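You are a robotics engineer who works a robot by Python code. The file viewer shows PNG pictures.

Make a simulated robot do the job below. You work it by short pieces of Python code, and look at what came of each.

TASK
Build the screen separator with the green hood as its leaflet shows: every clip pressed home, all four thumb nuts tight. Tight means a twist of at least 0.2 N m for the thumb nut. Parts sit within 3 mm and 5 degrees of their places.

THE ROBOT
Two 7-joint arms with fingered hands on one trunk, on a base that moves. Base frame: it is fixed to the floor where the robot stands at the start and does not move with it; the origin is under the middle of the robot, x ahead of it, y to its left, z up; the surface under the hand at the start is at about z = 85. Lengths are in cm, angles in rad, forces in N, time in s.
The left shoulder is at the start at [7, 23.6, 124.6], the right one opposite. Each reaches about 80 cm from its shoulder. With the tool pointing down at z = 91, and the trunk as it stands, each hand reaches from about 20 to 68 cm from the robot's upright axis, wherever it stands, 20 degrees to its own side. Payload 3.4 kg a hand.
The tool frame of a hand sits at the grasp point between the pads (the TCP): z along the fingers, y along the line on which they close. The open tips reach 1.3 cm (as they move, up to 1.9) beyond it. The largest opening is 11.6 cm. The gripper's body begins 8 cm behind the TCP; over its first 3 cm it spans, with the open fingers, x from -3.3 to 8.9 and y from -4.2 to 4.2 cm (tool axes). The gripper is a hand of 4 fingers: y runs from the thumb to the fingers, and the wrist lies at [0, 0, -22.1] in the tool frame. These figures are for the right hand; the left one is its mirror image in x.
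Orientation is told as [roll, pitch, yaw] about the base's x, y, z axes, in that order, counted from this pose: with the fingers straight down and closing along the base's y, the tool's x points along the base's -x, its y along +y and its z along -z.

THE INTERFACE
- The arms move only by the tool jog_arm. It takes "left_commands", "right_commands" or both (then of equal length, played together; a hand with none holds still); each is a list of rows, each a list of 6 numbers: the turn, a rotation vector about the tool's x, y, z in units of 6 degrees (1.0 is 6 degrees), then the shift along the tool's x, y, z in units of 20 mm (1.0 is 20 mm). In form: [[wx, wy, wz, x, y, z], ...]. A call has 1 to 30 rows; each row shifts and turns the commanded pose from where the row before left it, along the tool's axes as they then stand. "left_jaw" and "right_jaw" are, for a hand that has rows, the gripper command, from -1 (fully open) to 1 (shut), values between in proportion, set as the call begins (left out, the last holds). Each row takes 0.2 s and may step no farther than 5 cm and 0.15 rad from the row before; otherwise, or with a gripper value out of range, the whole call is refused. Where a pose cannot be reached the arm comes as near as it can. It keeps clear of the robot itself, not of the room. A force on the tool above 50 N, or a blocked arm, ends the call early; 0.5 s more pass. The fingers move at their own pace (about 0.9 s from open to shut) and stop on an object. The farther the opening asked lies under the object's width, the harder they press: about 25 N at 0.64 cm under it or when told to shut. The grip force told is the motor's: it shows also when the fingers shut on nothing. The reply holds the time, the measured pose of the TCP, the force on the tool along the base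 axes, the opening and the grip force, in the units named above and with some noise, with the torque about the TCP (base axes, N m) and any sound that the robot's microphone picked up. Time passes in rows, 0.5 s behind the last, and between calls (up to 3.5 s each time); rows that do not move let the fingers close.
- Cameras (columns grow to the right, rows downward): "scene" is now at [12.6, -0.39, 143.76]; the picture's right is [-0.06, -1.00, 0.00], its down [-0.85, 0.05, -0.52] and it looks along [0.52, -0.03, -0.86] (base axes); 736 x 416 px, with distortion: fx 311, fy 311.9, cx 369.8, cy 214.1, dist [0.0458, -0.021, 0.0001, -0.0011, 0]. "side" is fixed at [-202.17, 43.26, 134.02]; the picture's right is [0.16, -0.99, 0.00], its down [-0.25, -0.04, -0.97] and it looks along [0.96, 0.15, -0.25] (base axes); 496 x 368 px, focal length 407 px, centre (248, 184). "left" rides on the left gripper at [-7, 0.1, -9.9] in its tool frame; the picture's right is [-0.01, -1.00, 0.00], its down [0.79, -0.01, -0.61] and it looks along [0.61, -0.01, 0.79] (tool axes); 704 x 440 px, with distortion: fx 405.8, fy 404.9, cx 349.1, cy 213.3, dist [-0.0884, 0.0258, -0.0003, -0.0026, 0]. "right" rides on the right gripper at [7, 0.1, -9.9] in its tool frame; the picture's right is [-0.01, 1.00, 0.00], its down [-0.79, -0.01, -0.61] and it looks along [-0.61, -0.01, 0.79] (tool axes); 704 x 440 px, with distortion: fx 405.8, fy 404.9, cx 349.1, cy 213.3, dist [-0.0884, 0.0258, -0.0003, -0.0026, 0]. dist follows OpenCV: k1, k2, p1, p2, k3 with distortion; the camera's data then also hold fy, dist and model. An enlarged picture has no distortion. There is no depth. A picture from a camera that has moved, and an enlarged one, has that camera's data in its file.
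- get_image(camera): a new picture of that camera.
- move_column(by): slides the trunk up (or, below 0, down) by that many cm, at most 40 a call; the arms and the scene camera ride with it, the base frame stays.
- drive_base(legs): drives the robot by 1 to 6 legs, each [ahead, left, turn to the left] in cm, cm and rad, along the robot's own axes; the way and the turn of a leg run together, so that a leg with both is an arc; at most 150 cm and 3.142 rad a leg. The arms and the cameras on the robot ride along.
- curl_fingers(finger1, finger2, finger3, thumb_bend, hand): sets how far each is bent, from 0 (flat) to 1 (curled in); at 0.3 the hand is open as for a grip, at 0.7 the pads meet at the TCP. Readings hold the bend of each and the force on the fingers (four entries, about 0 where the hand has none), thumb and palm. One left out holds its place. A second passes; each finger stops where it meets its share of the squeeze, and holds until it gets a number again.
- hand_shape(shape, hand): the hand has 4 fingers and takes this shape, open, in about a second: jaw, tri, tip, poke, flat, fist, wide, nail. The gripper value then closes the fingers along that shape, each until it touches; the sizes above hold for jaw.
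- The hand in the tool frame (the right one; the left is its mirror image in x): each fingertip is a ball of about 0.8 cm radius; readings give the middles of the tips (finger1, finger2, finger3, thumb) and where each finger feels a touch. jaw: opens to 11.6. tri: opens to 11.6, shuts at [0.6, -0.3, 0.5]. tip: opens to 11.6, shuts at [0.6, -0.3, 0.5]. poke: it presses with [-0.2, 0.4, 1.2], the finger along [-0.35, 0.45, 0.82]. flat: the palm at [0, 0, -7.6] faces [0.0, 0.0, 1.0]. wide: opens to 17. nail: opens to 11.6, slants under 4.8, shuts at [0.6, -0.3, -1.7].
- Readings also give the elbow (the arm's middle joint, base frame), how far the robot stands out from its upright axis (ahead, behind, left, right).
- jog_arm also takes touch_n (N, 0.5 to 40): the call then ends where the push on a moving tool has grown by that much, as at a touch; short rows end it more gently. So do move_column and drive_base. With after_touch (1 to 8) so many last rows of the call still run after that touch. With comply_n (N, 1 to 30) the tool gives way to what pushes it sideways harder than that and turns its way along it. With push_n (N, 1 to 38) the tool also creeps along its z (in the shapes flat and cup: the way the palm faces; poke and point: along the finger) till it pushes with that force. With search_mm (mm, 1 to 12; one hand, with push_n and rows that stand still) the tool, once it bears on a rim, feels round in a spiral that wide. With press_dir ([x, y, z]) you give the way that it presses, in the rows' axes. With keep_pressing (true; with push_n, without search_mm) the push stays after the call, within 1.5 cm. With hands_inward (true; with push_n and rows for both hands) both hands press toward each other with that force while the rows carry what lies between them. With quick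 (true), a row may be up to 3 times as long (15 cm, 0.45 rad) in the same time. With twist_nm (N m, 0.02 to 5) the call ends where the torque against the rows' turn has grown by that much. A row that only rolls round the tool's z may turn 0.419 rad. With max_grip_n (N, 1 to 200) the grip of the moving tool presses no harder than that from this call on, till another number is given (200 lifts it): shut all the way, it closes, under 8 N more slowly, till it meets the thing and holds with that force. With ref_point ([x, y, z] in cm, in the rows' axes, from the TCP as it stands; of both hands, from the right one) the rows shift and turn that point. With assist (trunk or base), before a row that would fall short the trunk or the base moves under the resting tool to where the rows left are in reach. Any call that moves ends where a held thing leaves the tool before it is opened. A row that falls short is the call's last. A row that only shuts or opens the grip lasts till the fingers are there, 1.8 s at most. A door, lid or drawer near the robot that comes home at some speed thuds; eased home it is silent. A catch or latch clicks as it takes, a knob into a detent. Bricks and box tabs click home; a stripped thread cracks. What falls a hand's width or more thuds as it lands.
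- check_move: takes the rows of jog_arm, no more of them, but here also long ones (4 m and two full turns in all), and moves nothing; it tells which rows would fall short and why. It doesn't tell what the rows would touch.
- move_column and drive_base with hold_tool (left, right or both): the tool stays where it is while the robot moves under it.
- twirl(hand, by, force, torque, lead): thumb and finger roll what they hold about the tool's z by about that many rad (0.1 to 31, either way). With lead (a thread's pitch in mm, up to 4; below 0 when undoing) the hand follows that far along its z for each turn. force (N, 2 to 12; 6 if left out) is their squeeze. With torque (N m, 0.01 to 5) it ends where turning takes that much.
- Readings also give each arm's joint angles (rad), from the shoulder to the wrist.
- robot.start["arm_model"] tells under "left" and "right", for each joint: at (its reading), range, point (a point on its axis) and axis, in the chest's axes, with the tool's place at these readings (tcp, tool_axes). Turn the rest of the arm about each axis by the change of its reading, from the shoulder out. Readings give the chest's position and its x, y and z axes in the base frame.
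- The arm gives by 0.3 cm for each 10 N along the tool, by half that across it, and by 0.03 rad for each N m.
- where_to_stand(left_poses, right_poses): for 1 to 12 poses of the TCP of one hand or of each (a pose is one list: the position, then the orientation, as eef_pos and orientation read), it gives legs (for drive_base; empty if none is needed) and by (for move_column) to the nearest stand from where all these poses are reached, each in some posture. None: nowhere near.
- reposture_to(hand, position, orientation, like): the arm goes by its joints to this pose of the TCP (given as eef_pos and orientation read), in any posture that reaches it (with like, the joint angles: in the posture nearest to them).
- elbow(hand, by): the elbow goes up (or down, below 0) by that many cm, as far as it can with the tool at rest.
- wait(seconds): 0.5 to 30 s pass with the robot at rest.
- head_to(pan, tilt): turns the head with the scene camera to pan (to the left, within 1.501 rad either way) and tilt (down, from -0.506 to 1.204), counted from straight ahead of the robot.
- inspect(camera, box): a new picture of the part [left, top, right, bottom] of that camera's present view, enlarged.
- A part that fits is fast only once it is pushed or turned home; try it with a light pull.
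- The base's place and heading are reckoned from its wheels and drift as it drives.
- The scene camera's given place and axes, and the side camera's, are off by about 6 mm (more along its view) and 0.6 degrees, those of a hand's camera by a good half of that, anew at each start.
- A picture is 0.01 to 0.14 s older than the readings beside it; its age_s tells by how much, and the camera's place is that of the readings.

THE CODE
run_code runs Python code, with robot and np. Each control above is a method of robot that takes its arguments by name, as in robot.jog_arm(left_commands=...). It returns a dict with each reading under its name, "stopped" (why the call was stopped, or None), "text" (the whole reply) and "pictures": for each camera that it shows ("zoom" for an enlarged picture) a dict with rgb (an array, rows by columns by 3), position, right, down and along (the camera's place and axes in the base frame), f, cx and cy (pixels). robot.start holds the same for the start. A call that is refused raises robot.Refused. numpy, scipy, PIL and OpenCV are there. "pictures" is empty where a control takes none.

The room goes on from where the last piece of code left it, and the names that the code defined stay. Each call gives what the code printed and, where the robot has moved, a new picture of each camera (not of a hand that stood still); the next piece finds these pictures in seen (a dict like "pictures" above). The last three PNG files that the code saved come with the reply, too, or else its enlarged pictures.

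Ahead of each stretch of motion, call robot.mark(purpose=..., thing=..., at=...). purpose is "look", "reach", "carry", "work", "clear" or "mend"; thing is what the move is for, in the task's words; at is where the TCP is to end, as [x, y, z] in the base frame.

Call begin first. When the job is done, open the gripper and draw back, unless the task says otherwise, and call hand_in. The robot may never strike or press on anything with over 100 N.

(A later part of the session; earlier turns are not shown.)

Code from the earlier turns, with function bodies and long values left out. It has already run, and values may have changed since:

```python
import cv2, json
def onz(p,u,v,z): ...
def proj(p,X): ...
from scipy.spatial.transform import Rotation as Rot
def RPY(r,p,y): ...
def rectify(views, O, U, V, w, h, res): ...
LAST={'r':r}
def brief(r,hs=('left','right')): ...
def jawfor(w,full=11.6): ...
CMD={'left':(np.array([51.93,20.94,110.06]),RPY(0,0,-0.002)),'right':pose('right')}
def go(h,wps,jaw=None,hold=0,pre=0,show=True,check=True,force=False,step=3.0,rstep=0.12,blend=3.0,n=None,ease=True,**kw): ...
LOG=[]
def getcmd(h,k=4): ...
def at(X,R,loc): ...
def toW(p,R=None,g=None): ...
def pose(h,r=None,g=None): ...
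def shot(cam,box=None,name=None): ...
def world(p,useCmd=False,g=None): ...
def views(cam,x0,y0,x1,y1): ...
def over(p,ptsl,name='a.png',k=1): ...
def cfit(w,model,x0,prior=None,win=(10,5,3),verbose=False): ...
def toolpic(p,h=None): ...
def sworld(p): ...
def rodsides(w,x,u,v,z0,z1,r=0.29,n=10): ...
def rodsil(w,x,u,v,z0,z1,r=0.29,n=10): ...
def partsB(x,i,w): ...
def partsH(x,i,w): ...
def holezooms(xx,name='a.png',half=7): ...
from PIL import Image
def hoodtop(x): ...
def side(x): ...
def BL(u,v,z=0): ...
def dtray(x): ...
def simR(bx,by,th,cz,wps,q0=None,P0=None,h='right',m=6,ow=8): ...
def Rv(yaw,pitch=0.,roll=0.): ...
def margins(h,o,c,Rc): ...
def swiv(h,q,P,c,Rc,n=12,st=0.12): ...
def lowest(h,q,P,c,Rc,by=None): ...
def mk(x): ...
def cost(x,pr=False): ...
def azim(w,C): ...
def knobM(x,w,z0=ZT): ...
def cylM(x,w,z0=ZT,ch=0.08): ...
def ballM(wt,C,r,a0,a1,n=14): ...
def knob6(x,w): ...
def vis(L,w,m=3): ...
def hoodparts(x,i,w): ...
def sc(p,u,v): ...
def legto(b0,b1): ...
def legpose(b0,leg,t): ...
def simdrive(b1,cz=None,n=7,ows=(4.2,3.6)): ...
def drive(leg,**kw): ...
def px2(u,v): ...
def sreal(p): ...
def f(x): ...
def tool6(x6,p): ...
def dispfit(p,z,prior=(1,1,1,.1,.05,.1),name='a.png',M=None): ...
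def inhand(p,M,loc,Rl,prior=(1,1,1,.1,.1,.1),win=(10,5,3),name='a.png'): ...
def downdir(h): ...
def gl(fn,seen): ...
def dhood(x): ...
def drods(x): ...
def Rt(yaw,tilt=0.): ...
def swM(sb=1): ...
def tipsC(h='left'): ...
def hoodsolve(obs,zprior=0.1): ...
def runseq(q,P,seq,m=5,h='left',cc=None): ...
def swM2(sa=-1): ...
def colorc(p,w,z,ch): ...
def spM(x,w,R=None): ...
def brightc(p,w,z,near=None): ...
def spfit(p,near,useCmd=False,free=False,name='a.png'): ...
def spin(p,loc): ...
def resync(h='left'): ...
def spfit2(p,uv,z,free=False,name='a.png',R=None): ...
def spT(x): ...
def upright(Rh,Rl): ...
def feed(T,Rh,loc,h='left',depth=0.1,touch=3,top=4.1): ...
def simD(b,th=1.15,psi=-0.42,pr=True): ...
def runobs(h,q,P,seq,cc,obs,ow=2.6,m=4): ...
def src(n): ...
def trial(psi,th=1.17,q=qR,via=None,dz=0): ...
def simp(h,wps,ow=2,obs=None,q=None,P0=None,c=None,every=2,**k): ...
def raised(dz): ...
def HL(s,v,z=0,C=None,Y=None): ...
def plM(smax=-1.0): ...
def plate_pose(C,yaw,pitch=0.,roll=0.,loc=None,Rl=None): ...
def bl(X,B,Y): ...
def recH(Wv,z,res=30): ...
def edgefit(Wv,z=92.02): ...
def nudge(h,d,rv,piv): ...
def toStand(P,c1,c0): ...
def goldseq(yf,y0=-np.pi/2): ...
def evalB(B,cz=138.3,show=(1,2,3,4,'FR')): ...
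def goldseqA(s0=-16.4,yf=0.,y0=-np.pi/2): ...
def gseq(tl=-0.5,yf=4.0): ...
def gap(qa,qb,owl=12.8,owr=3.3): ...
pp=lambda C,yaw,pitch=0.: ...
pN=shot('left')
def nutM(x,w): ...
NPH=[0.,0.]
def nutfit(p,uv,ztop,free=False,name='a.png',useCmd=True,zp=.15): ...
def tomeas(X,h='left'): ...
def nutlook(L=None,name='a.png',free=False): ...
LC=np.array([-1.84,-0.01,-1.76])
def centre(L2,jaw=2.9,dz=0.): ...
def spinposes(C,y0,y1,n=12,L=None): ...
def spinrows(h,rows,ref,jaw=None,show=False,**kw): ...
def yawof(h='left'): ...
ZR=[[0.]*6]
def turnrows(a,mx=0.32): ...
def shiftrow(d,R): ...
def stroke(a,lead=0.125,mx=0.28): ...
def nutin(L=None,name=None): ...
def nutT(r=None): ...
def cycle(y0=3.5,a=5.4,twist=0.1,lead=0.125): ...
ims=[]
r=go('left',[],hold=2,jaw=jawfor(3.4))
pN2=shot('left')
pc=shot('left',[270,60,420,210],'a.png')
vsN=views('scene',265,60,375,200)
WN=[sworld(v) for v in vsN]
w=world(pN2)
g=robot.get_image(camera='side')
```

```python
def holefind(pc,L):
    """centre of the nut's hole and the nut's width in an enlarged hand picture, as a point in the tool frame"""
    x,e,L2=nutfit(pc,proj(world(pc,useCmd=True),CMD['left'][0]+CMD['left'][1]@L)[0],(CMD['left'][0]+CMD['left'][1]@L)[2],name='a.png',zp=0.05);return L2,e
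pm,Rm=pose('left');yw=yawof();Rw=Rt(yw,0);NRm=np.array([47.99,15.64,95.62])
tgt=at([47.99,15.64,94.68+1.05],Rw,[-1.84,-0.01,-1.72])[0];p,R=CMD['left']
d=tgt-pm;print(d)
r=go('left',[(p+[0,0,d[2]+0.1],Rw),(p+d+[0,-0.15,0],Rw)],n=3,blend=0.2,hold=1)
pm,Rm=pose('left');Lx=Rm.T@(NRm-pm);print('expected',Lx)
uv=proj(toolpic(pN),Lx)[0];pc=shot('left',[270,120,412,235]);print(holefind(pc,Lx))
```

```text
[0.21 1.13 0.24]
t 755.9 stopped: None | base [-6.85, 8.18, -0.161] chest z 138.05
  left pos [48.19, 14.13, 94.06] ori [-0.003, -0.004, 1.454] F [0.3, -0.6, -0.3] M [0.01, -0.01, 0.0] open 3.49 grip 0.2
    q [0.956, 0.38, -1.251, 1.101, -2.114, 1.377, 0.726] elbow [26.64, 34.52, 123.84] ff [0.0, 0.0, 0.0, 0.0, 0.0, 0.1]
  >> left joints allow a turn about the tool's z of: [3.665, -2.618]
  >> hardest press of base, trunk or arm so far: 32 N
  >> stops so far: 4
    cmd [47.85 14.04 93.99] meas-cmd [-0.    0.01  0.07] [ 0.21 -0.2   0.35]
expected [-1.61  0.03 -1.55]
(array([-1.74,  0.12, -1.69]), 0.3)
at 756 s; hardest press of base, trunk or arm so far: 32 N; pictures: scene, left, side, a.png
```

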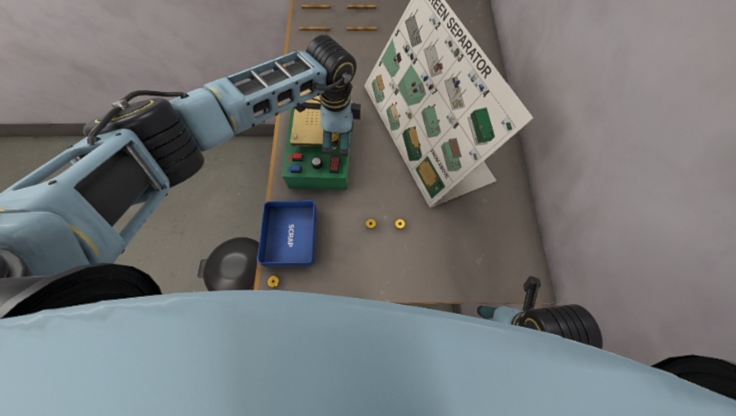

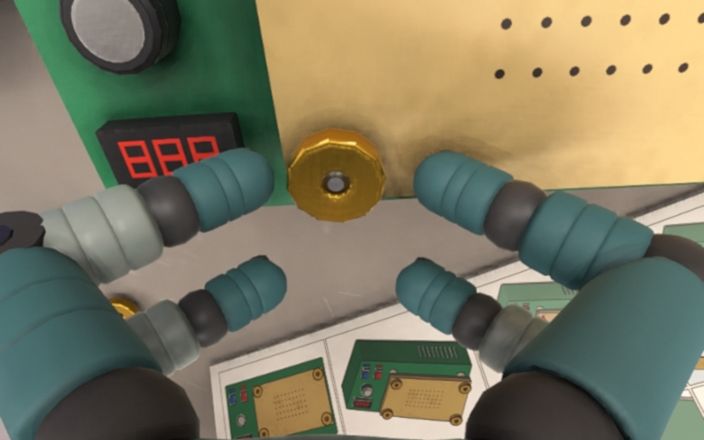

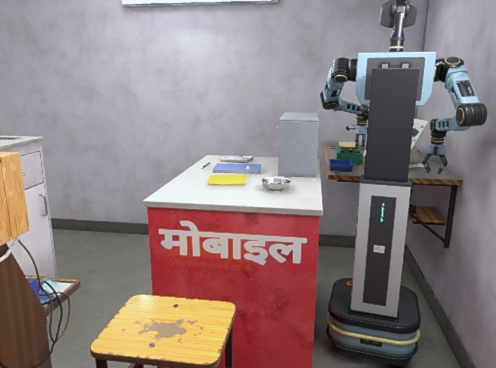

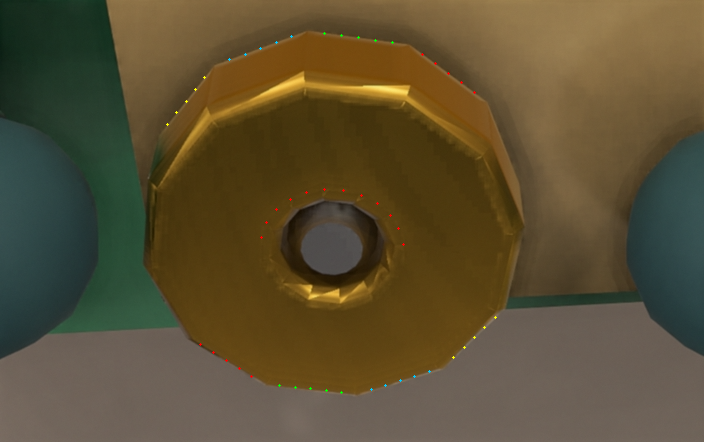

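```python
robot.mark(purpose='work',thing='first thumb nut',at=[48.6,17.4,94.0])
LC=np.array([-1.82,-0.01,-1.72]);R=CMD['left'][1]
r=spinrows('left',shiftrow(R@np.array([0.07,0.11,0.02]),R)+ZR*2,LC,jaw=jawfor(1.4),show=True)
print(nutT(),r['left_fingertips'])
def slowrows(a,mx=0.14):
    n=max(1,int(np.ceil(abs(a)/mx)));return [[0.,0.,float(a/n/np.radians(6)),0.,0.,0.]]*n
r=spinrows('left',slowrows(yawof()+1.9),LC,show=True,twist_nm=0.09)
print(nutT(),yawof(),r['left_fingertips'])
pc=shot('left',[270,120,412,235]);print(holefind(pc,LC))
```

```text
t 757.2 stopped: None | base [-6.85, 8.18, -0.161] chest z 138.14
  left pos [48.0, 14.12, 94.04] ori [0.001, -0.006, 1.449] F [2.0, 0.2, -0.4] M [-0.04, 0.04, -0.04] open 1.65 grip 11.7
    q [0.953, 0.384, -1.253, 1.112, -2.115, 1.377, 0.731] elbow [26.48, 34.27, 123.64] ff [10.3, 0.0, 0.0, 0.1, 12.4, 0.0]
  >> left_mean force: [1.55, -0.13, 0.24]
  >> left_touch: [[-1.89, 1.2, -1.76], -, -, [-1.92, -1.06, -1.85]]
  >> right_mean force: [0.18, 0.15, -0.06]
  >> left joints allow a turn about the tool's z of: [3.665, -2.618]
  >> hardest press of base, trunk or arm so far: 32 N
  >> stops so far: 4
(-0.004566642903110103, array([ 2. ,  0.2, -0.4])) [[-1.88, 1.72, -1.78], [1.94, 1.06, -2.34], [1.97, -0.99, -2.27], [-1.89, -1.58, -1.79]]
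t 762.7 stopped: None | base [-6.85, 8.19, -0.161] chest z 138.12
  left pos [48.97, 17.46, 93.97] ori [0.003, 0.0, -1.913] F [-2.7, 1.3, -0.1] M [-0.03, -0.05, 0.04] open 1.51 grip 4.1
    q [1.131, 0.489, -1.569, 1.127, -1.847, 1.222, -2.635] elbow [27.99, 36.95, 127.23] ff [4.5, 0.1, 0.0, 0.0, 7.2, 0.0]
  >> left_touch: [[-1.89, 1.24, -1.74], -, -, [-1.81, -1.19, -1.74]]
  >> left joints allow a turn about the tool's z of: [0.349, -5.76]
  >> hardest press of base, trunk or arm so far: 32 N
  >> stops so far: 4
(0.0942784782515166, array([-2.7,  1.3, -0.1])) -1.9000000000000001 [[-1.89, 1.61, -1.66], [1.82, 1.3, -1.87], [1.94, -1.32, -1.87], [-1.88, -1.5, -1.7]]
(array([-1.87, -0.02, -1.92]), 0.76)
at 763 s; hardest press of base, trunk or arm so far: 32 N; pictures: scene, left, side, a.png
```

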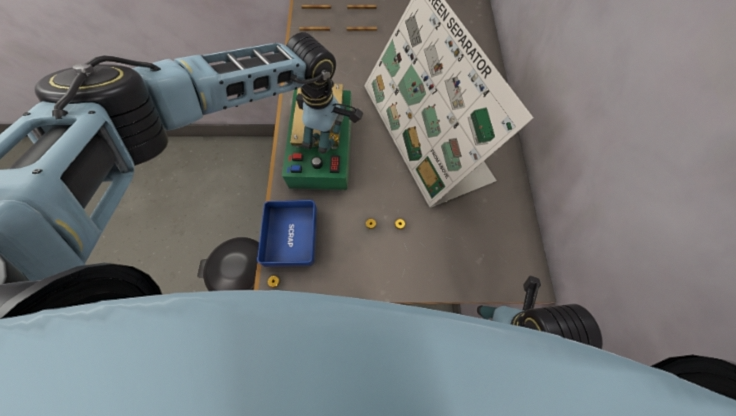

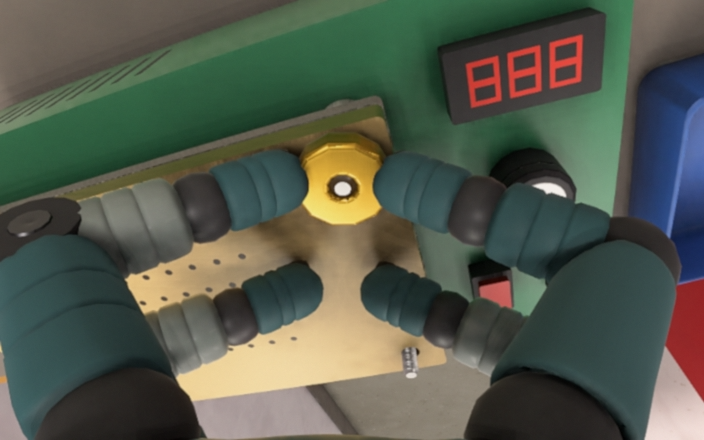

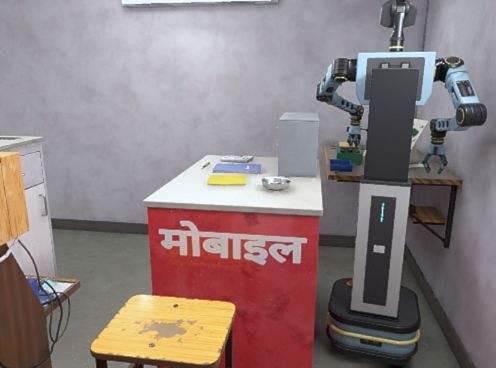

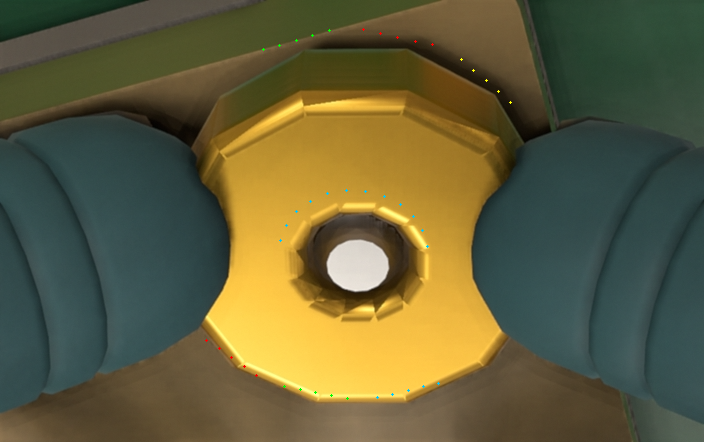

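```python
r=spinrows('left',ZR+turnrows(-(0.3-yawof()),0.3)+ZR,LC,jaw=jawfor(3.3),quick=True,show=True)
pc=shot('left',[270,120,412,235]);print(holefind(pc,LC),r['left_fingertips'])
```

```text
t 766.1 stopped: None | base [-6.85, 8.18, -0.161] chest z 138.12
  left pos [46.45, 15.6, 93.92] ori [0.001, 0.0, 0.295] F [-0.9, -0.6, -0.7] M [-0.01, 0.01, -0.01] open 3.35 grip 0.2
    q [1.018, 0.489, -1.412, 1.236, -2.002, 1.312, -0.349] elbow [26.65, 36.88, 125.14] ff [0.1, 0.0, 0.1, 0.0, 0.0, 0.0]
  >> left joints allow a turn about the tool's z of: [2.618, -3.665]
  >> hardest press of base, trunk or arm so far: 32 N
  >> stops so far: 4
(array([-1.9 , -0.03, -1.92]), 0.78) [[-1.85, 2.6, -1.69], [1.93, 2.47, -1.79], [1.87, -2.39, -1.77], [-1.85, -2.49, -1.68]]
at 766 s; hardest press of base, trunk or arm so far: 32 N; pictures: scene, left, side, a.png
```

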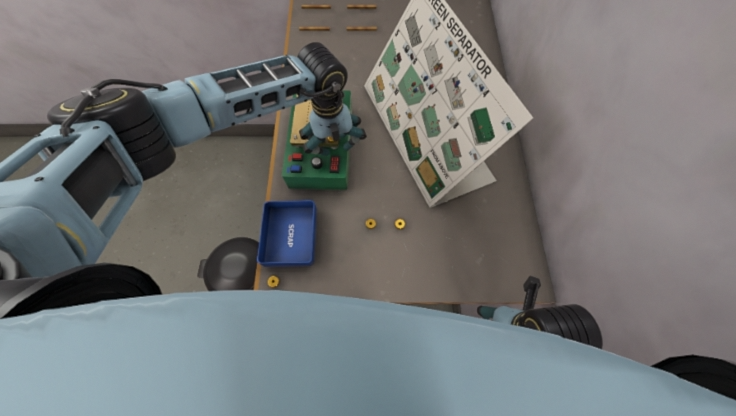

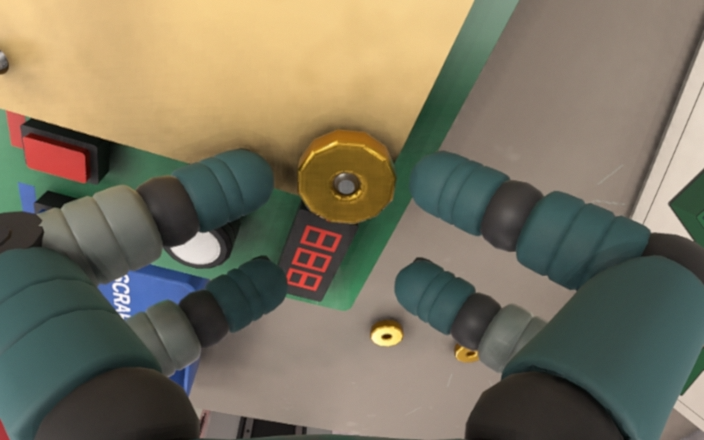

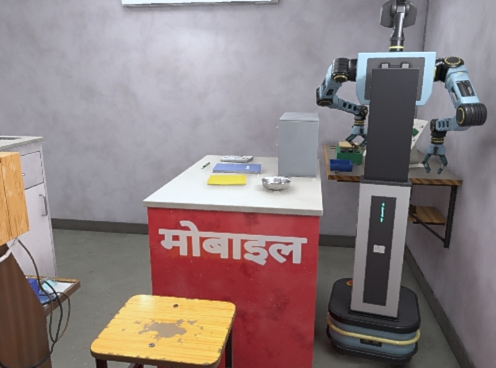

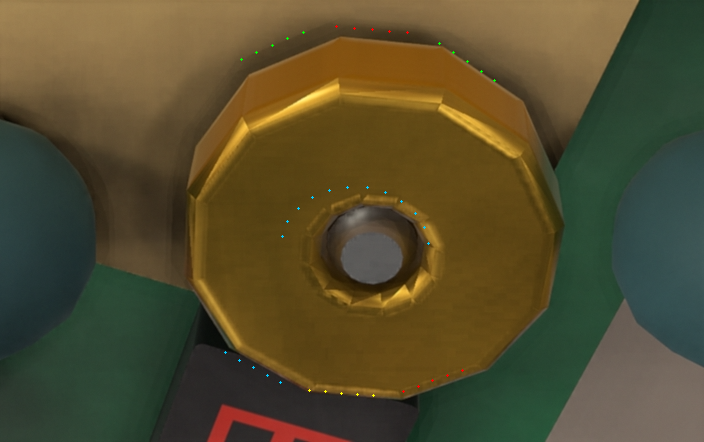

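```python
def nutfind(pc,L0=None,name='a.png',rng=0.5,zr=0.3):
    """nut's top centre in the tool frame, from an enlarged picture of the left hand's camera"""
    L0=LC if L0 is None else np.array(L0);w=world(pc,useCmd=True);P_,R_=pc['cmd']['left'];X0=P_+R_@L0;NPH[1]=np.radians(azim(w,X0))
    im=cv2.GaussianBlur(np.asarray(pc['rgb']).astype(np.float32),(0,0),2.0)
    gx=cv2.Sobel(im,cv2.CV_32F,1,0);gy=cv2.Sobel(im,cv2.CV_32F,0,1);H,W=im.shape[:2];best=[]
    ray_=(X0-w['position']);ray_/=-ray_[2]
    for dz in np.arange(-zr,zr+.01,0.1):
        for ph in np.arange(0,np.pi/6,np.pi/48):
            NPH[0]=ph;C=X0-ray_*dz;Ls=nutM(np.r_[C,0,0,ph],w);uv=[];nn=[]
            for L in Ls:
                u=proj(w,L);t=np.gradient(u,axis=0);t/=np.linalg.norm(t,axis=1)[:,None];uv.append(u);nn.append(np.c_[-t[:,1],t[:,0]])
            uv=np.vstack(uv);nn=np.vstack(nn);k=int(rng*145);s=np.arange(-k,k+1,3)
            U=np.clip(np.round(uv[:,0])[None,None]+s[None,:,None],0,W-1).astype(int);V=np.clip(np.round(uv[:,1])[None,None]+s[:,None,None],0,H-1).astype(int)
            g=np.linalg.norm(gx[V,U]*nn[:,0,None]+gy[V,U]*nn[:,1,None],axis=-1);sc=np.sqrt(np.minimum(g,40)).mean(-1)
            i,j=np.unravel_index(sc.argmax(),sc.shape);c=proj(w,C)[0];best.append((sc[i,j],ph,onz(w,c[0]+s[j],c[1]+s[i],C[2])))
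    sc,ph,C=max(best,key=lambda b:b[0]);NPH[0]=ph
    x,e,n=cfit(w,lambda x:nutM(x,w),[*C,0,0,ph],prior=np.array([1,1,.2,.002,.002,1]),win=(5,3))
    if name: over(pc,[proj(w,L) for L in nutM(x,w)],name)
    return R_.T@(x[:3]-P_),e,round(float(sc),2),round(float(x[5]),2)
tests=[p_ for p_ in LOG[-16:] if p_['cam']=='left' and p_['f']>1500 and abs(p_['f']-pc['f'])<150]
for p_ in tests: print(p_['r']['time'],nutfind(p_,name=None))
print(nutfind(pc))
```

```text
689.1 (array([-1.33, -0.01, -1.69]), 0.81, 6.14, 0.44)
690.0 (array([-1.85, -0.08, -1.75]), 0.43, 6.17, 0.4)
716.8 (array([-1.72, -0.06, -1.73]), 0.47, 5.67, 0.34)
723.5 (array([-1.75, -0.02, -1.71]), 0.95, 6.2, 0.32)
728.2 (array([-1.8 , -0.03, -1.89]), 0.76, 5.46, 0.34)
734.2 (array([-1.72,  0.02, -1.75]), 0.82, 6.2, 0.15)
738.9 (array([-1.75, -0.17, -1.93]), 0.38, 5.52, 0.16)
744.3 (array([-1.7 , -0.09, -1.87]), 0.63, 6.08, 0.44)
749.0 (array([-1.84, -0.48, -1.93]), 1.33, 3.91, 0.37)
752.1 (array([-2.06,  0.47, -1.38]), 0.5, 2.66, 0.08)
755.9 (array([-1.74,  0.13, -1.7 ]), 0.46, 5.3, 0.02)
762.7 (array([-1.6 , -0.06, -1.59]), 0.85, 6.17, 0.47)
766.1 (array([-1.74, -0.13, -1.76]), 0.32, 6.06, 0.46)
(array([-1.74, -0.13, -1.76]), 0.32, 6.06, 0.46)
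at 766 s; hardest press of base, trunk or arm so far: 32 N; pictures: a.png
```

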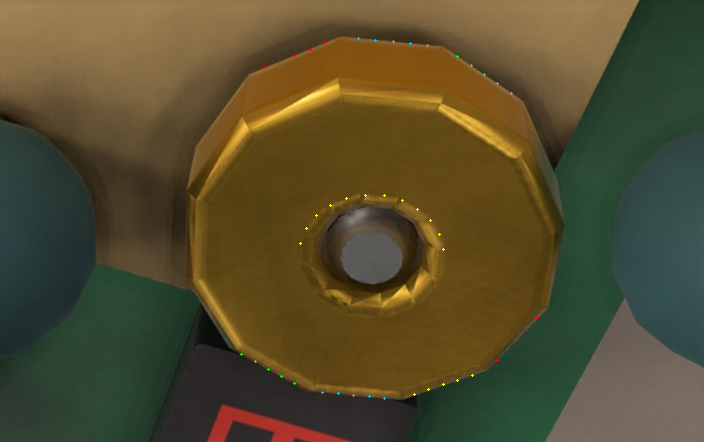

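```python
R=CMD['left'][1]
r=spinrows('left',shiftrow(R@np.array([0.07,-0.11,0.03]),R)+ZR*6,LC,jaw=1.0,show=True,max_grip_n=22)
print(nutT(),r['left_fingertips'])
pc=shot('left',[270,120,412,235]);print(nutfind(pc))
```

```text
t 768.3 stopped: None | base [-6.85, 8.18, -0.161] chest z 138.15
  left pos [46.39, 15.17, 93.9] ori [0.001, 0.0, 0.295] F [0.2, -0.5, -0.2] M [-0.01, -0.02, 0.1] open 1.26 grip 22.1
    q [1.016, 0.483, -1.414, 1.232, -2.004, 1.312, -0.346] elbow [26.86, 36.71, 124.97] ff [14.4, 0.0, 0.0, 0.1, 13.7, 0.0]
  >> left_mean force: [-0.41, 0.4, 0.28]
  >> left_touch: [[-1.95, 1.25, -1.9], -, -, [-1.72, -1.15, -1.84]]
  >> right_mean force: [-0.25, 0.08, -0.14]
  >> left joints allow a turn about the tool's z of: [2.618, -3.665]
  >> hardest press of base, trunk or arm so far: 32 N
  >> stops so far: 4
(0.1097598024650039, array([ 0.2, -0.5, -0.2])) [[-1.91, 1.67, -1.88], [1.84, 0.54, -1.93], [1.87, -0.5, -1.88], [-1.89, -1.73, -1.84]]
(array([-1.84, -0.01, -1.87]), 0.45, 6.11, 0.42)
at 768 s; hardest press of base, trunk or arm so far: 32 N; pictures: scene, left, side, a.png
```

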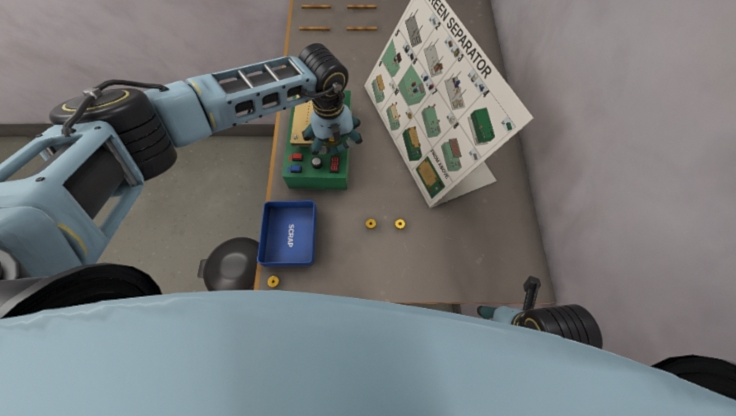

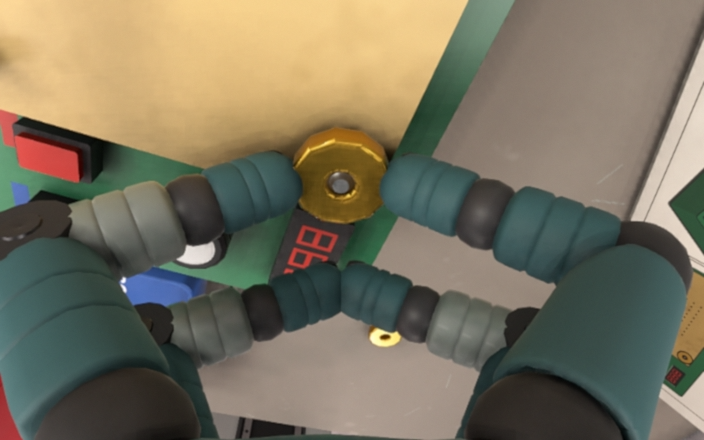

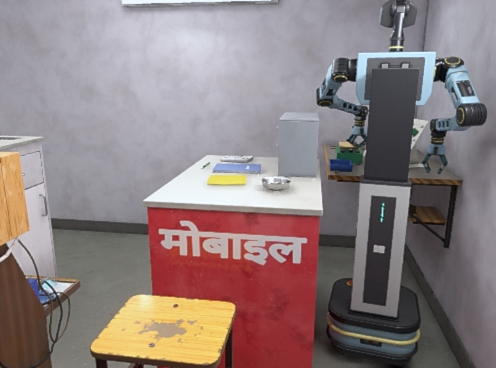

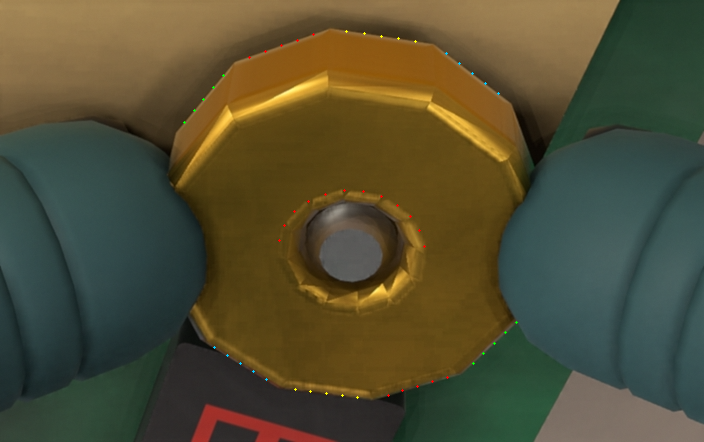

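```python
r=spinrows('left',ZR*4,LC,jaw=1.0,show=True,max_grip_n=36)
T0=nutT()[0];print(nutT(),r['left_fingertips'])
y_=yawof()
r=spinrows('left',slowrows(0.45,0.03)+ZR,LC,show=True,twist_nm=float(max(0.05,0.28-0.1)))
print(nutT(),y_-yawof(),r['left_fingertips'])
pc=shot('left',[270,120,412,235]);print(nutfind(pc))
```

```text
t 769.8 stopped: None | base [-6.85, 8.18, -0.161] chest z 138.15
  left pos [46.38, 15.17, 93.89] ori [0.001, 0.0, 0.295] F [-0.2, -0.4, -0.1] M [-0.01, 0.03, 0.08] open 1.19 grip 24.8
    q [1.016, 0.483, -1.414, 1.232, -2.004, 1.312, -0.346] elbow [26.86, 36.71, 124.97] ff [21.6, 0.0, 0.0, 0.0, 21.2, 0.1]
  >> left_mean force: [-0.31, 0.53, 0.06]
  >> left_touch: [[-1.98, 1.15, -1.83], -, -, [-1.86, -1.19, -1.94]]
  >> right_mean force: [0.02, 0.01, -0.01]
  >> left joints allow a turn about the tool's z of: [2.618, -3.665]
  >> hardest press of base, trunk or arm so far: 32 N
  >> stops so far: 4
(0.08594328385177195, array([-0.2, -0.4, -0.1])) [[-1.91, 1.67, -1.88], [1.84, 0.54, -1.93], [1.87, -0.5, -1.88], [-1.85, -1.65, -1.84]]
t 773.8 stopped: None | base [-6.85, 8.19, -0.161] chest z 138.11
  left pos [46.42, 16.16, 93.87] ori [-0.001, -0.002, -0.152] F [-1.4, 2.9, -0.5] M [-0.06, 0.06, 0.09] open 1.15 grip 24.9
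    q [1.04, 0.515, -1.457, 1.258, -1.97, 1.286, -0.787] elbow [26.78, 37.61, 125.74] ff [22.7, 0.0, 0.1, 0.1, 19.9, 0.0]
  >> left_touch: [[-1.99, 1.18, -1.85], -, -, [-1.83, -1.16, -1.77]]
  >> left joints allow a turn about the tool's z of: [2.269, -4.189]
  >> hardest press of base, trunk or arm so far: 32 N
  >> stops so far: 4
(0.04192896121899918, array([-1.4,  2.9, -0.5])) 0.4500000000000002 [[-1.91, 1.67, -1.88], [1.84, 0.54, -1.93], [1.87, -0.5, -1.88], [-1.94, -1.71, -1.77]]
(array([-1.82, -0.01, -1.82]), 0.43, 6.25, -0.06)
at 774 s; hardest press of base, trunk or arm so far: 32 N; pictures: scene, left, side, a.png
```

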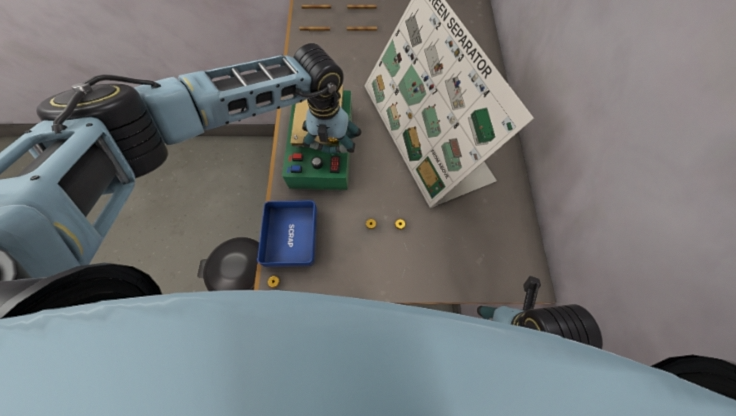

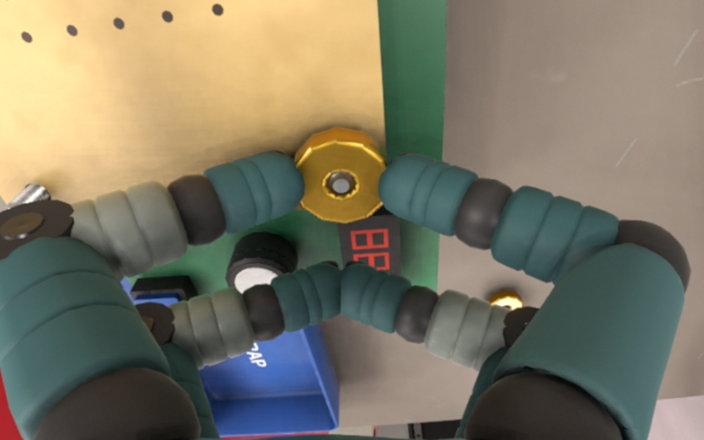

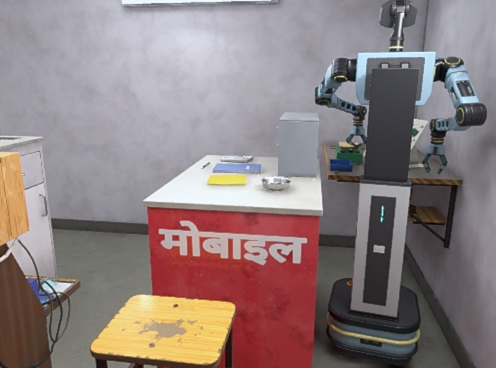

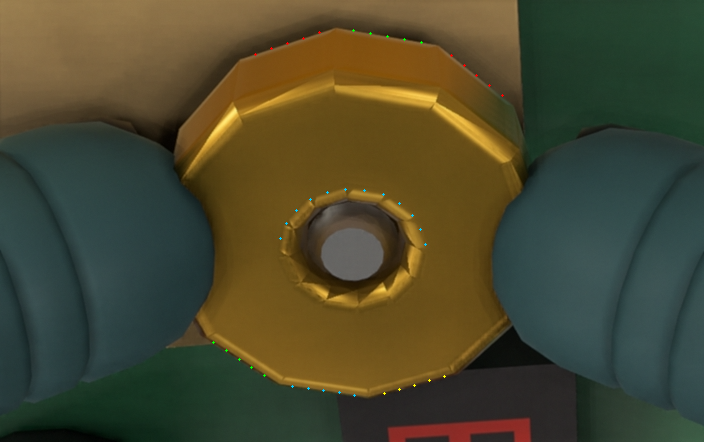

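```python
y_=yawof()
r=spinrows('left',slowrows(y_+1.95,0.07)+ZR,LC,show=True,twist_nm=0.2)
print(nutT(),y_-yawof(),r['left_fingertips'])
pc=shot('left',[270,120,412,235]);print(nutfind(pc))
```

```text
t 781.0 stopped: None | base [-6.86, 8.18, -0.161] chest z 137.98
  left pos [48.63, 16.5, 94.15] ori [0.006, 0.001, -1.957] F [-9.0, -13.7, 0.0] M [0.18, -0.1, 0.1] open 0.87 grip 25.4
    q [1.141, 0.476, -1.587, 1.129, -1.836, 1.213, -2.663] elbow [28.21, 36.43, 127.64] ff [12.2, 0.0, 0.0, 0.0, 21.9, 0.0]
  >> left_touch: [[-1.43, 0.84, -1.27], -, -, [-1.4, -1.06, -1.1]]
  >> left joints allow a turn about the tool's z of: [0.349, -6.109]
  >> hardest press of base, trunk or arm so far: 32 N
  >> stops so far: 4
(0.15460241127218277, array([ -9. , -13.7,   0. ])) 1.7999999999999994 [[-1.88, 1.08, -2.13], [1.84, 0.54, -1.93], [1.87, -0.5, -1.88], [-1.83, -1.37, -1.9]]
(array([-1.43, -0.14, -1.51]), 0.89, 4.0, 0.23)
at 781 s; hardest press of base, trunk or arm so far: 32 N; pictures: scene, left, side, a.png
```

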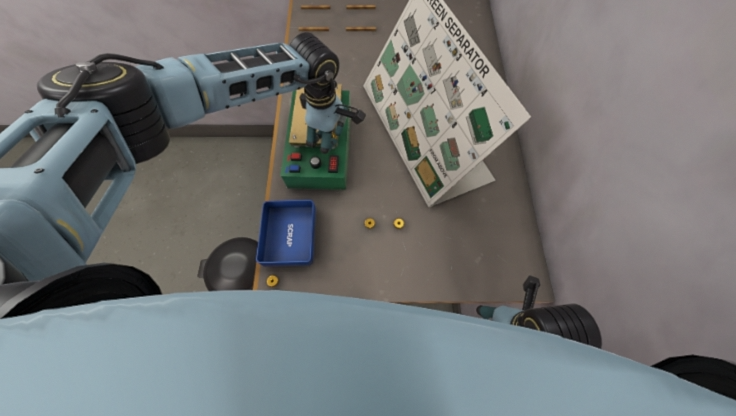

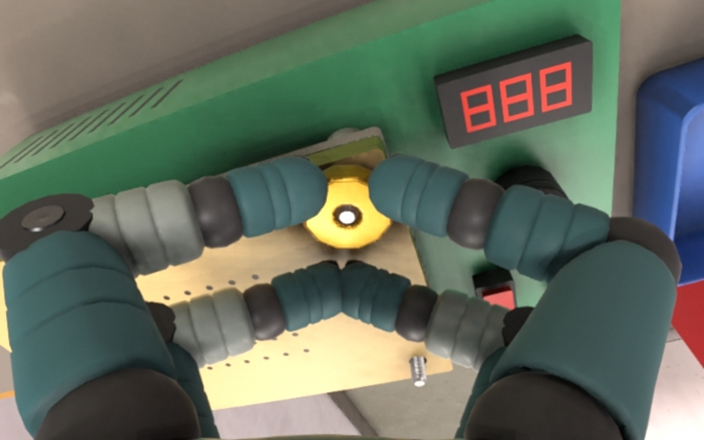

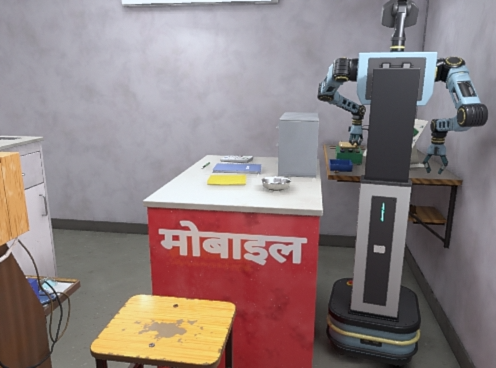

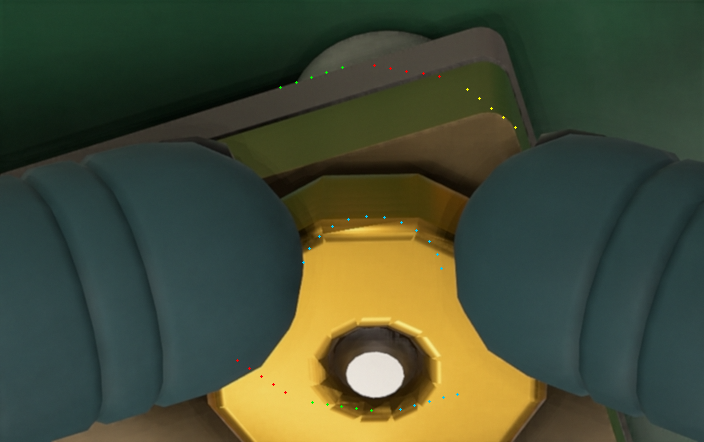

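```python
robot.mark(purpose='mend',thing='first thumb nut',at=[46.5,15.5,93.9])
r=spinrows('left',ZR*2,LC,jaw=jawfor(3.5),show=True)
pc=shot('left',[270,120,412,235]);print(nutfind(pc,rng=0.7),r['left_fingertips'])
```

```text
t 783.4 stopped: None | base [-6.85, 8.19, -0.161] chest z 138.26
  left pos [48.68, 16.27, 94.17] ori [0.005, 0.0, -1.957] F [0.2, 0.0, -0.8] M [-0.03, 0.01, 0.0] open 3.43 grip 0.1
    q [1.143, 0.471, -1.588, 1.134, -1.841, 1.218, -2.649] elbow [28.38, 36.34, 127.61] ff [0.0, 0.1, 0.0, 0.0, 0.0, 0.1]
  >> left_mean force: [-1.69, -1.73, 0.03]
  >> right_mean force: [-0.07, -0.11, -0.26]
  >> left joints allow a turn about the tool's z of: [0.349, -5.76]
  >> hardest press of base, trunk or arm so far: 32 N
  >> stops so far: 4
(array([-1.32, -0.02, -1.59]), 1.91, 4.15, 0.48) [[-1.86, 2.47, -1.71], [1.92, 2.46, -1.73], [1.87, -2.48, -1.66], [-1.9, -2.48, -1.62]]
at 783 s; hardest press of base, trunk or arm so far: 32 N; pictures: scene, left, side, a.png
```

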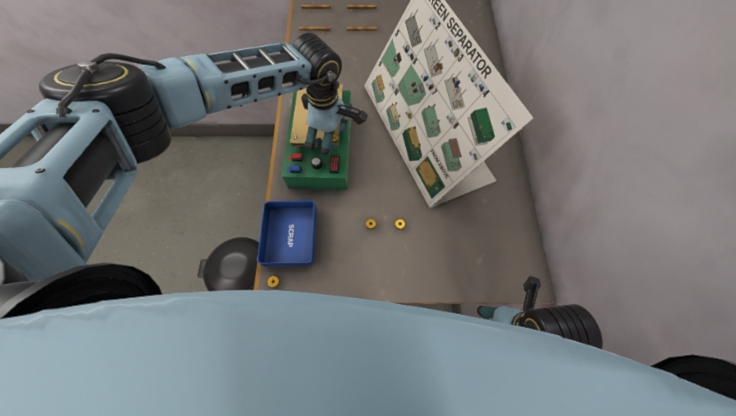

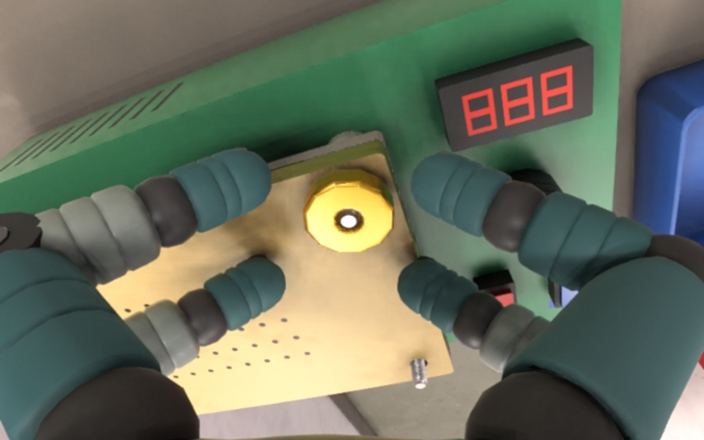

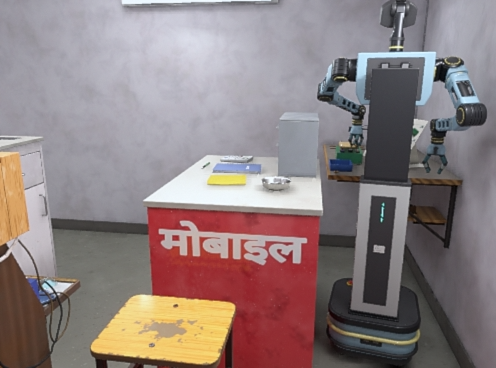

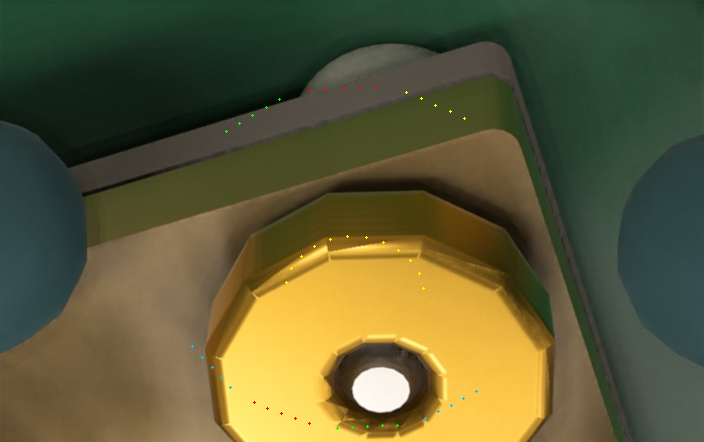

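```python
pc_,Rc2,e=getcmd('left',k=6);print('robot cmd',toW(pc_,Rc2)[0],e,'mine',CMD['left'][0],'meas',pose('left')[0])
print(np.degrees(Rot.from_matrix(toW(pc_,Rc2)[1]@CMD['left'][1].T).as_rotvec()))
print(LAST['r']['text'][-700:])
for p_ in LOG[-6:]: print(p_['r']['time'],p_['cmd']['left'][0],pose('left',p_['r'])[0])
```

```text
robot cmd [48.61 17.33 93.99] 0.10231582837623421 mine [48.6  17.35 93.94] meas [48.32 16.19 94.17]
[ 0.15 -0.04 -0.12]
: [0.59, 0.58, 0.59, 0.59]
right_finger forces: [0.0, 0.0, 0.0, 0.0, 0.1, 0.1]
right_fingertips: [[2.01, 2.38, 0.49], [-1.92, 2.52, 0.56], [-1.94, -2.54, 0.4], [1.84, -2.41, 0.51]]
right_joint angles: [-0.935, 0.267, -0.11, 2.381, 0.042, -1.377, 2.051]
right_elbow: [-24.4, -19.83, 120.01]
left joints allow a turn about the tool's z of: [0.349, -5.76]
trunk travel left (down, up): [-88.8, 5.2]
robot x, y, heading: [-6.85, 8.19, -0.161]
stands out: [61.7, 26.3, 40.0, 36.4]
chest position: [-6.97, 8.17, 138.26]
chest axes: [[0.9869, -0.1614, -0.0016], [0.1614, 0.9869, -0.0001], [0.0016, -0.0002, 1.0]]
head pan, tilt: [0.148, 1.18]
hardest press of base, trunk or arm so far: 32 N
stops so far: 4
762.7 [48.55 17.51 93.97] [48.6  17.38 93.97]
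766.1 [46.21 15.26 93.97] [46.1  15.5  93.92]
768.3 [46.18 15.13 93.94] [46.04 15.07 93.9 ]
773.8 [46.12 15.94 93.94] [46.06 16.06 93.87]
781.0 [48.6  17.35 93.94] [48.27 16.42 94.15]
783.4 [48.6  17.35 93.94] [48.32 16.19 94.17]
at 783 s; hardest press of base, trunk or arm so far: 32 N; pictures: scene, side
```

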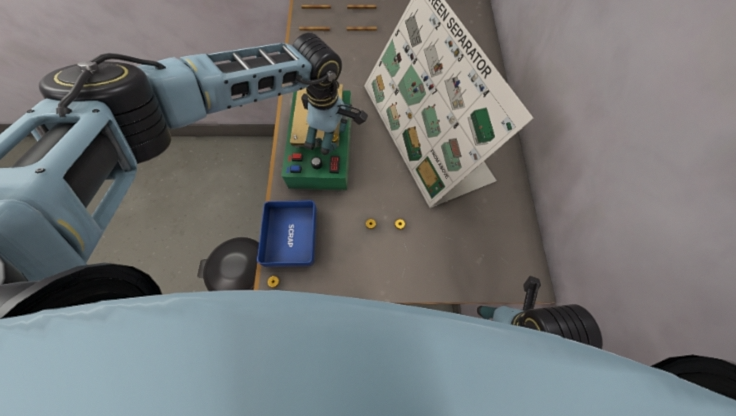

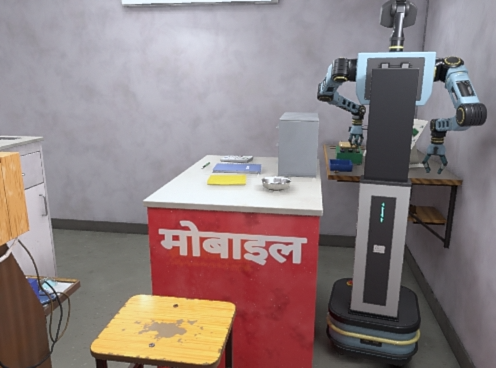

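```python
R=CMD['left'][1]
r=spinrows('left',shiftrow([0,0,0.25],R)+slowrows(-(0.3-yawof()),0.145)+ZR,LC,show=True)
print(pose('left')[0]-CMD['left'][0])
pc=shot('left',[270,120,412,235]);print(nutfind(pc,[-1.8,0,-1.55],rng=0.7),r['left_fingertips'])
```

```text
t 787.3 stopped: None | base [-6.85, 8.18, -0.161] chest z 138.26
  left pos [46.51, 15.25, 94.26] ori [0.003, -0.002, 0.292] F [-0.3, 0.6, -0.5] M [-0.02, 0.0, 0.01] open 3.45 grip 0.1
    q [1.03, 0.483, -1.428, 1.236, -1.993, 1.311, -0.344] elbow [26.85, 37.08, 125.05] ff [0.1, 0.0, 0.0, 0.0, 0.1, 0.1]
  >> left joints allow a turn about the tool's z of: [2.618, -3.491]
  >> hardest press of base, trunk or arm so far: 32 N
  >> stops so far: 4
[-0.02  0.02  0.07]
(array([-1.82,  0.14, -1.63]), 0.25, 6.12, 0.45) [[-1.86, 2.47, -1.71], [1.92, 2.46, -1.73], [1.87, -2.48, -1.66], [-1.9, -2.48, -1.62]]
at 787 s; hardest press of base, trunk or arm so far: 32 N; pictures: scene, left, side, a.png
```

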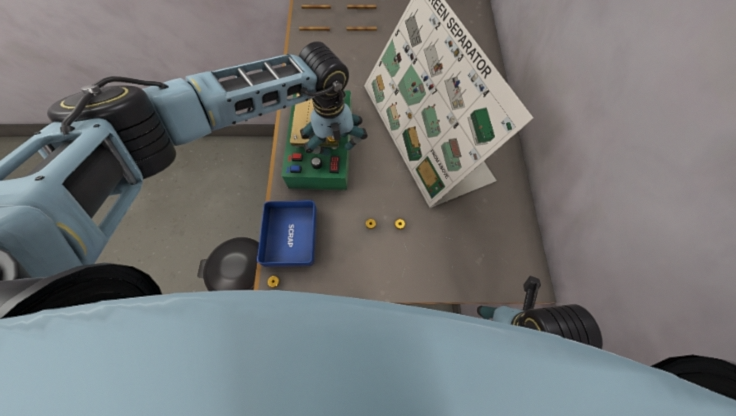

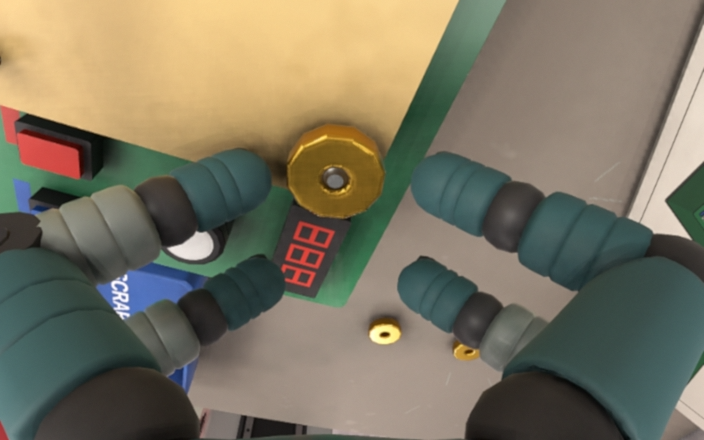

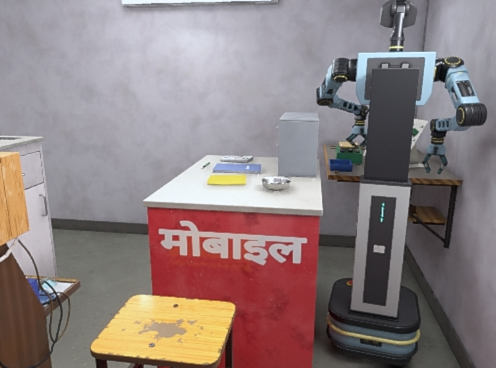

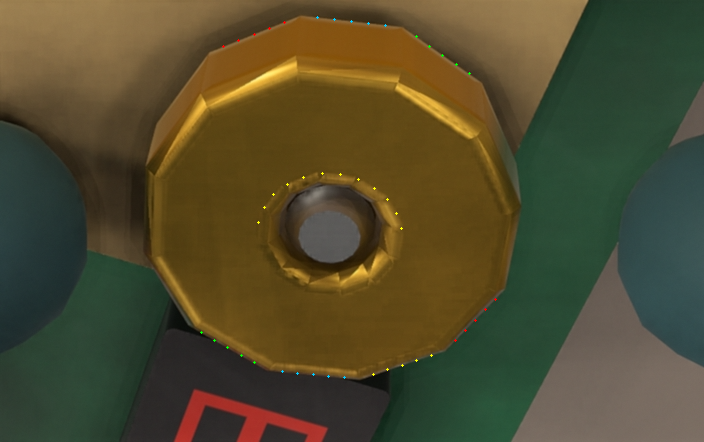

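```python
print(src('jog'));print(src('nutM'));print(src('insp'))
brief(LAST['r'],('left',))
print(LAST['r']['left_fingertips'])
pc=shot('left',[270,120,412,235]);print(nutfind(pc))
p2=shot('left',[150,40,550,400],'b.png')
print(CMD['left'][0],yawof())
```

```text
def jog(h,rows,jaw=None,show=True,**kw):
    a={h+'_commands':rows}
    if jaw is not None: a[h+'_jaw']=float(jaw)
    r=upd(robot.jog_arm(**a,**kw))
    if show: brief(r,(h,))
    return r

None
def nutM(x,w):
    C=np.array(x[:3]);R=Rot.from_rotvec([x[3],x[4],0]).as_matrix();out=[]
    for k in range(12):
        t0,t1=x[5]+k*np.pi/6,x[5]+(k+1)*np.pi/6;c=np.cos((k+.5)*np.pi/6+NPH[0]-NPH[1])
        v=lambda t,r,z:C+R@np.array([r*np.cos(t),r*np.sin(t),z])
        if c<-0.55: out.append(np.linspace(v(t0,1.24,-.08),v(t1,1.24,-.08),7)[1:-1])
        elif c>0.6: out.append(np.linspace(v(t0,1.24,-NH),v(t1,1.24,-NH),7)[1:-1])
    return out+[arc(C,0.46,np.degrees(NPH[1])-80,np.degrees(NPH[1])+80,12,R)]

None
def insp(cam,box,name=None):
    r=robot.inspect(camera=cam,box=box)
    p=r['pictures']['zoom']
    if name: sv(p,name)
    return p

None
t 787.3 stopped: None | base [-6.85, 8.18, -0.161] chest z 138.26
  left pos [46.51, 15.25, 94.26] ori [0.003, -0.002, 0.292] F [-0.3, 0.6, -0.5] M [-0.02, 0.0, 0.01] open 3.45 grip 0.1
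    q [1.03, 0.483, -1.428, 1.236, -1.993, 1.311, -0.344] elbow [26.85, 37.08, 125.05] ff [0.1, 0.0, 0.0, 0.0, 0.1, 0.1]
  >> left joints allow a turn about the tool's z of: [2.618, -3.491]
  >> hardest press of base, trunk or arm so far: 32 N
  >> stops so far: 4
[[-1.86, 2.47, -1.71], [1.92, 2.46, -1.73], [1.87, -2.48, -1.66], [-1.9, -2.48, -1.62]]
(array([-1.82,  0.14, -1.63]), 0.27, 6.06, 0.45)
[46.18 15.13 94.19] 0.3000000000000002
at 787 s; hardest press of base, trunk or arm so far: 32 N; pictures: a.png, b.png
```

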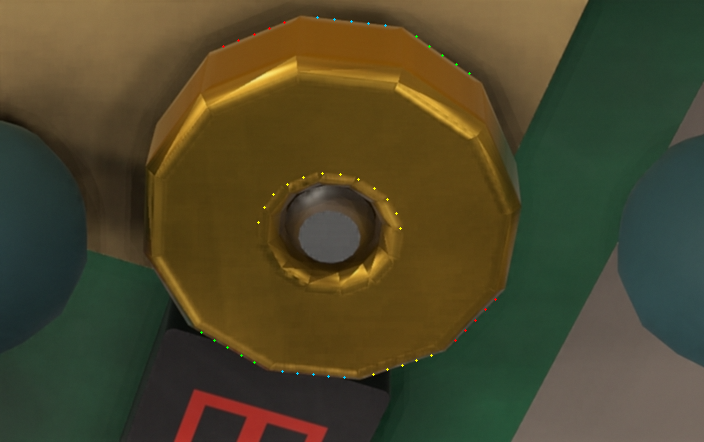

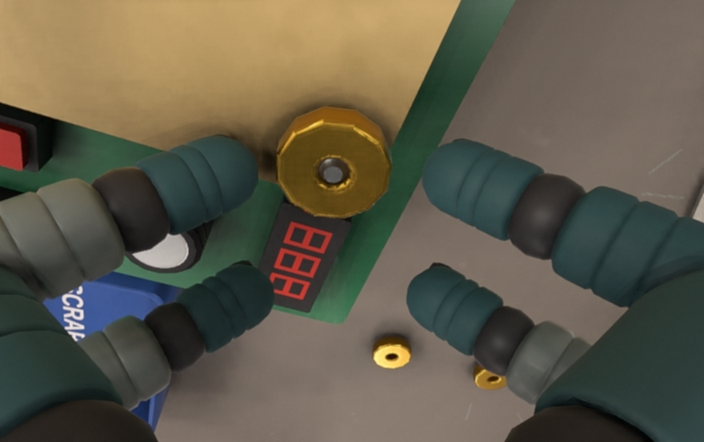

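```python
robot.mark(purpose='work',thing='thumb nut (near right), tighten',at=[46.4,15.4,94.0])
R=CMD['left'][1]
r=spinrows('left',shiftrow(R@np.array([0,0.14,0.2]),R)+ZR*5,LC,jaw=1,max_grip_n=36)
def st(r,tag=''):
    T,F=nutT(r);pc=shot('left',[270,120,412,235]);nf=nutfind(pc)
    print(tag,'t',r['time'],r['stopped'],'T',round(T,3),'F',F,'ff',r['left_finger forces'][:4],'open',r['left_opening'],'yawm',r['left_orientation'][2],'yawc',round(yawof(),3),'nut',nf)
    print('     tips',r['left_fingertips'][0],r['left_fingertips'][3],'pos',r['left_eef_pos'],'M',r['left_moment'])
    return T,F,nf
st(r,'pinch')
r=spinrows('left',slowrows(0.12,0.06)+ZR*3,LC)
st(r,'turn')
```

```text
pinch t 789.8 None T 0.076 F [-0.4  0.7  2.8] ff [18.1, 0.1, 0.1, 0.0] open 1.02 yawm 0.292 yawc 0.3 nut (array([-1.79,  0.09, -1.65]), 0.26, 6.13, -0.07)
     tips [-1.89, 1.65, -1.91] [-1.9, -1.41, -1.96] pos [46.53, 15.3, 94.23] M [0.02, -0.05, 0.09]
turn t 791.0 None T 0.215 F [ 0.1 -1.4  5.2] ff [19.6, 0.0, 0.0, 0.0] open 1.01 yawm 0.181 yawc 0.18 nut (array([-1.7 ,  0.05, -1.56]), 0.42, 6.23, 0.44)
     tips [-1.89, 1.65, -1.91] [-1.86, -1.54, -2.04] pos [46.6, 15.52, 94.22] M [0.05, -0.08, 0.19]
at 791 s; hardest press of base, trunk or arm so far: 32 N; pictures: scene, left, side, a.png
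```

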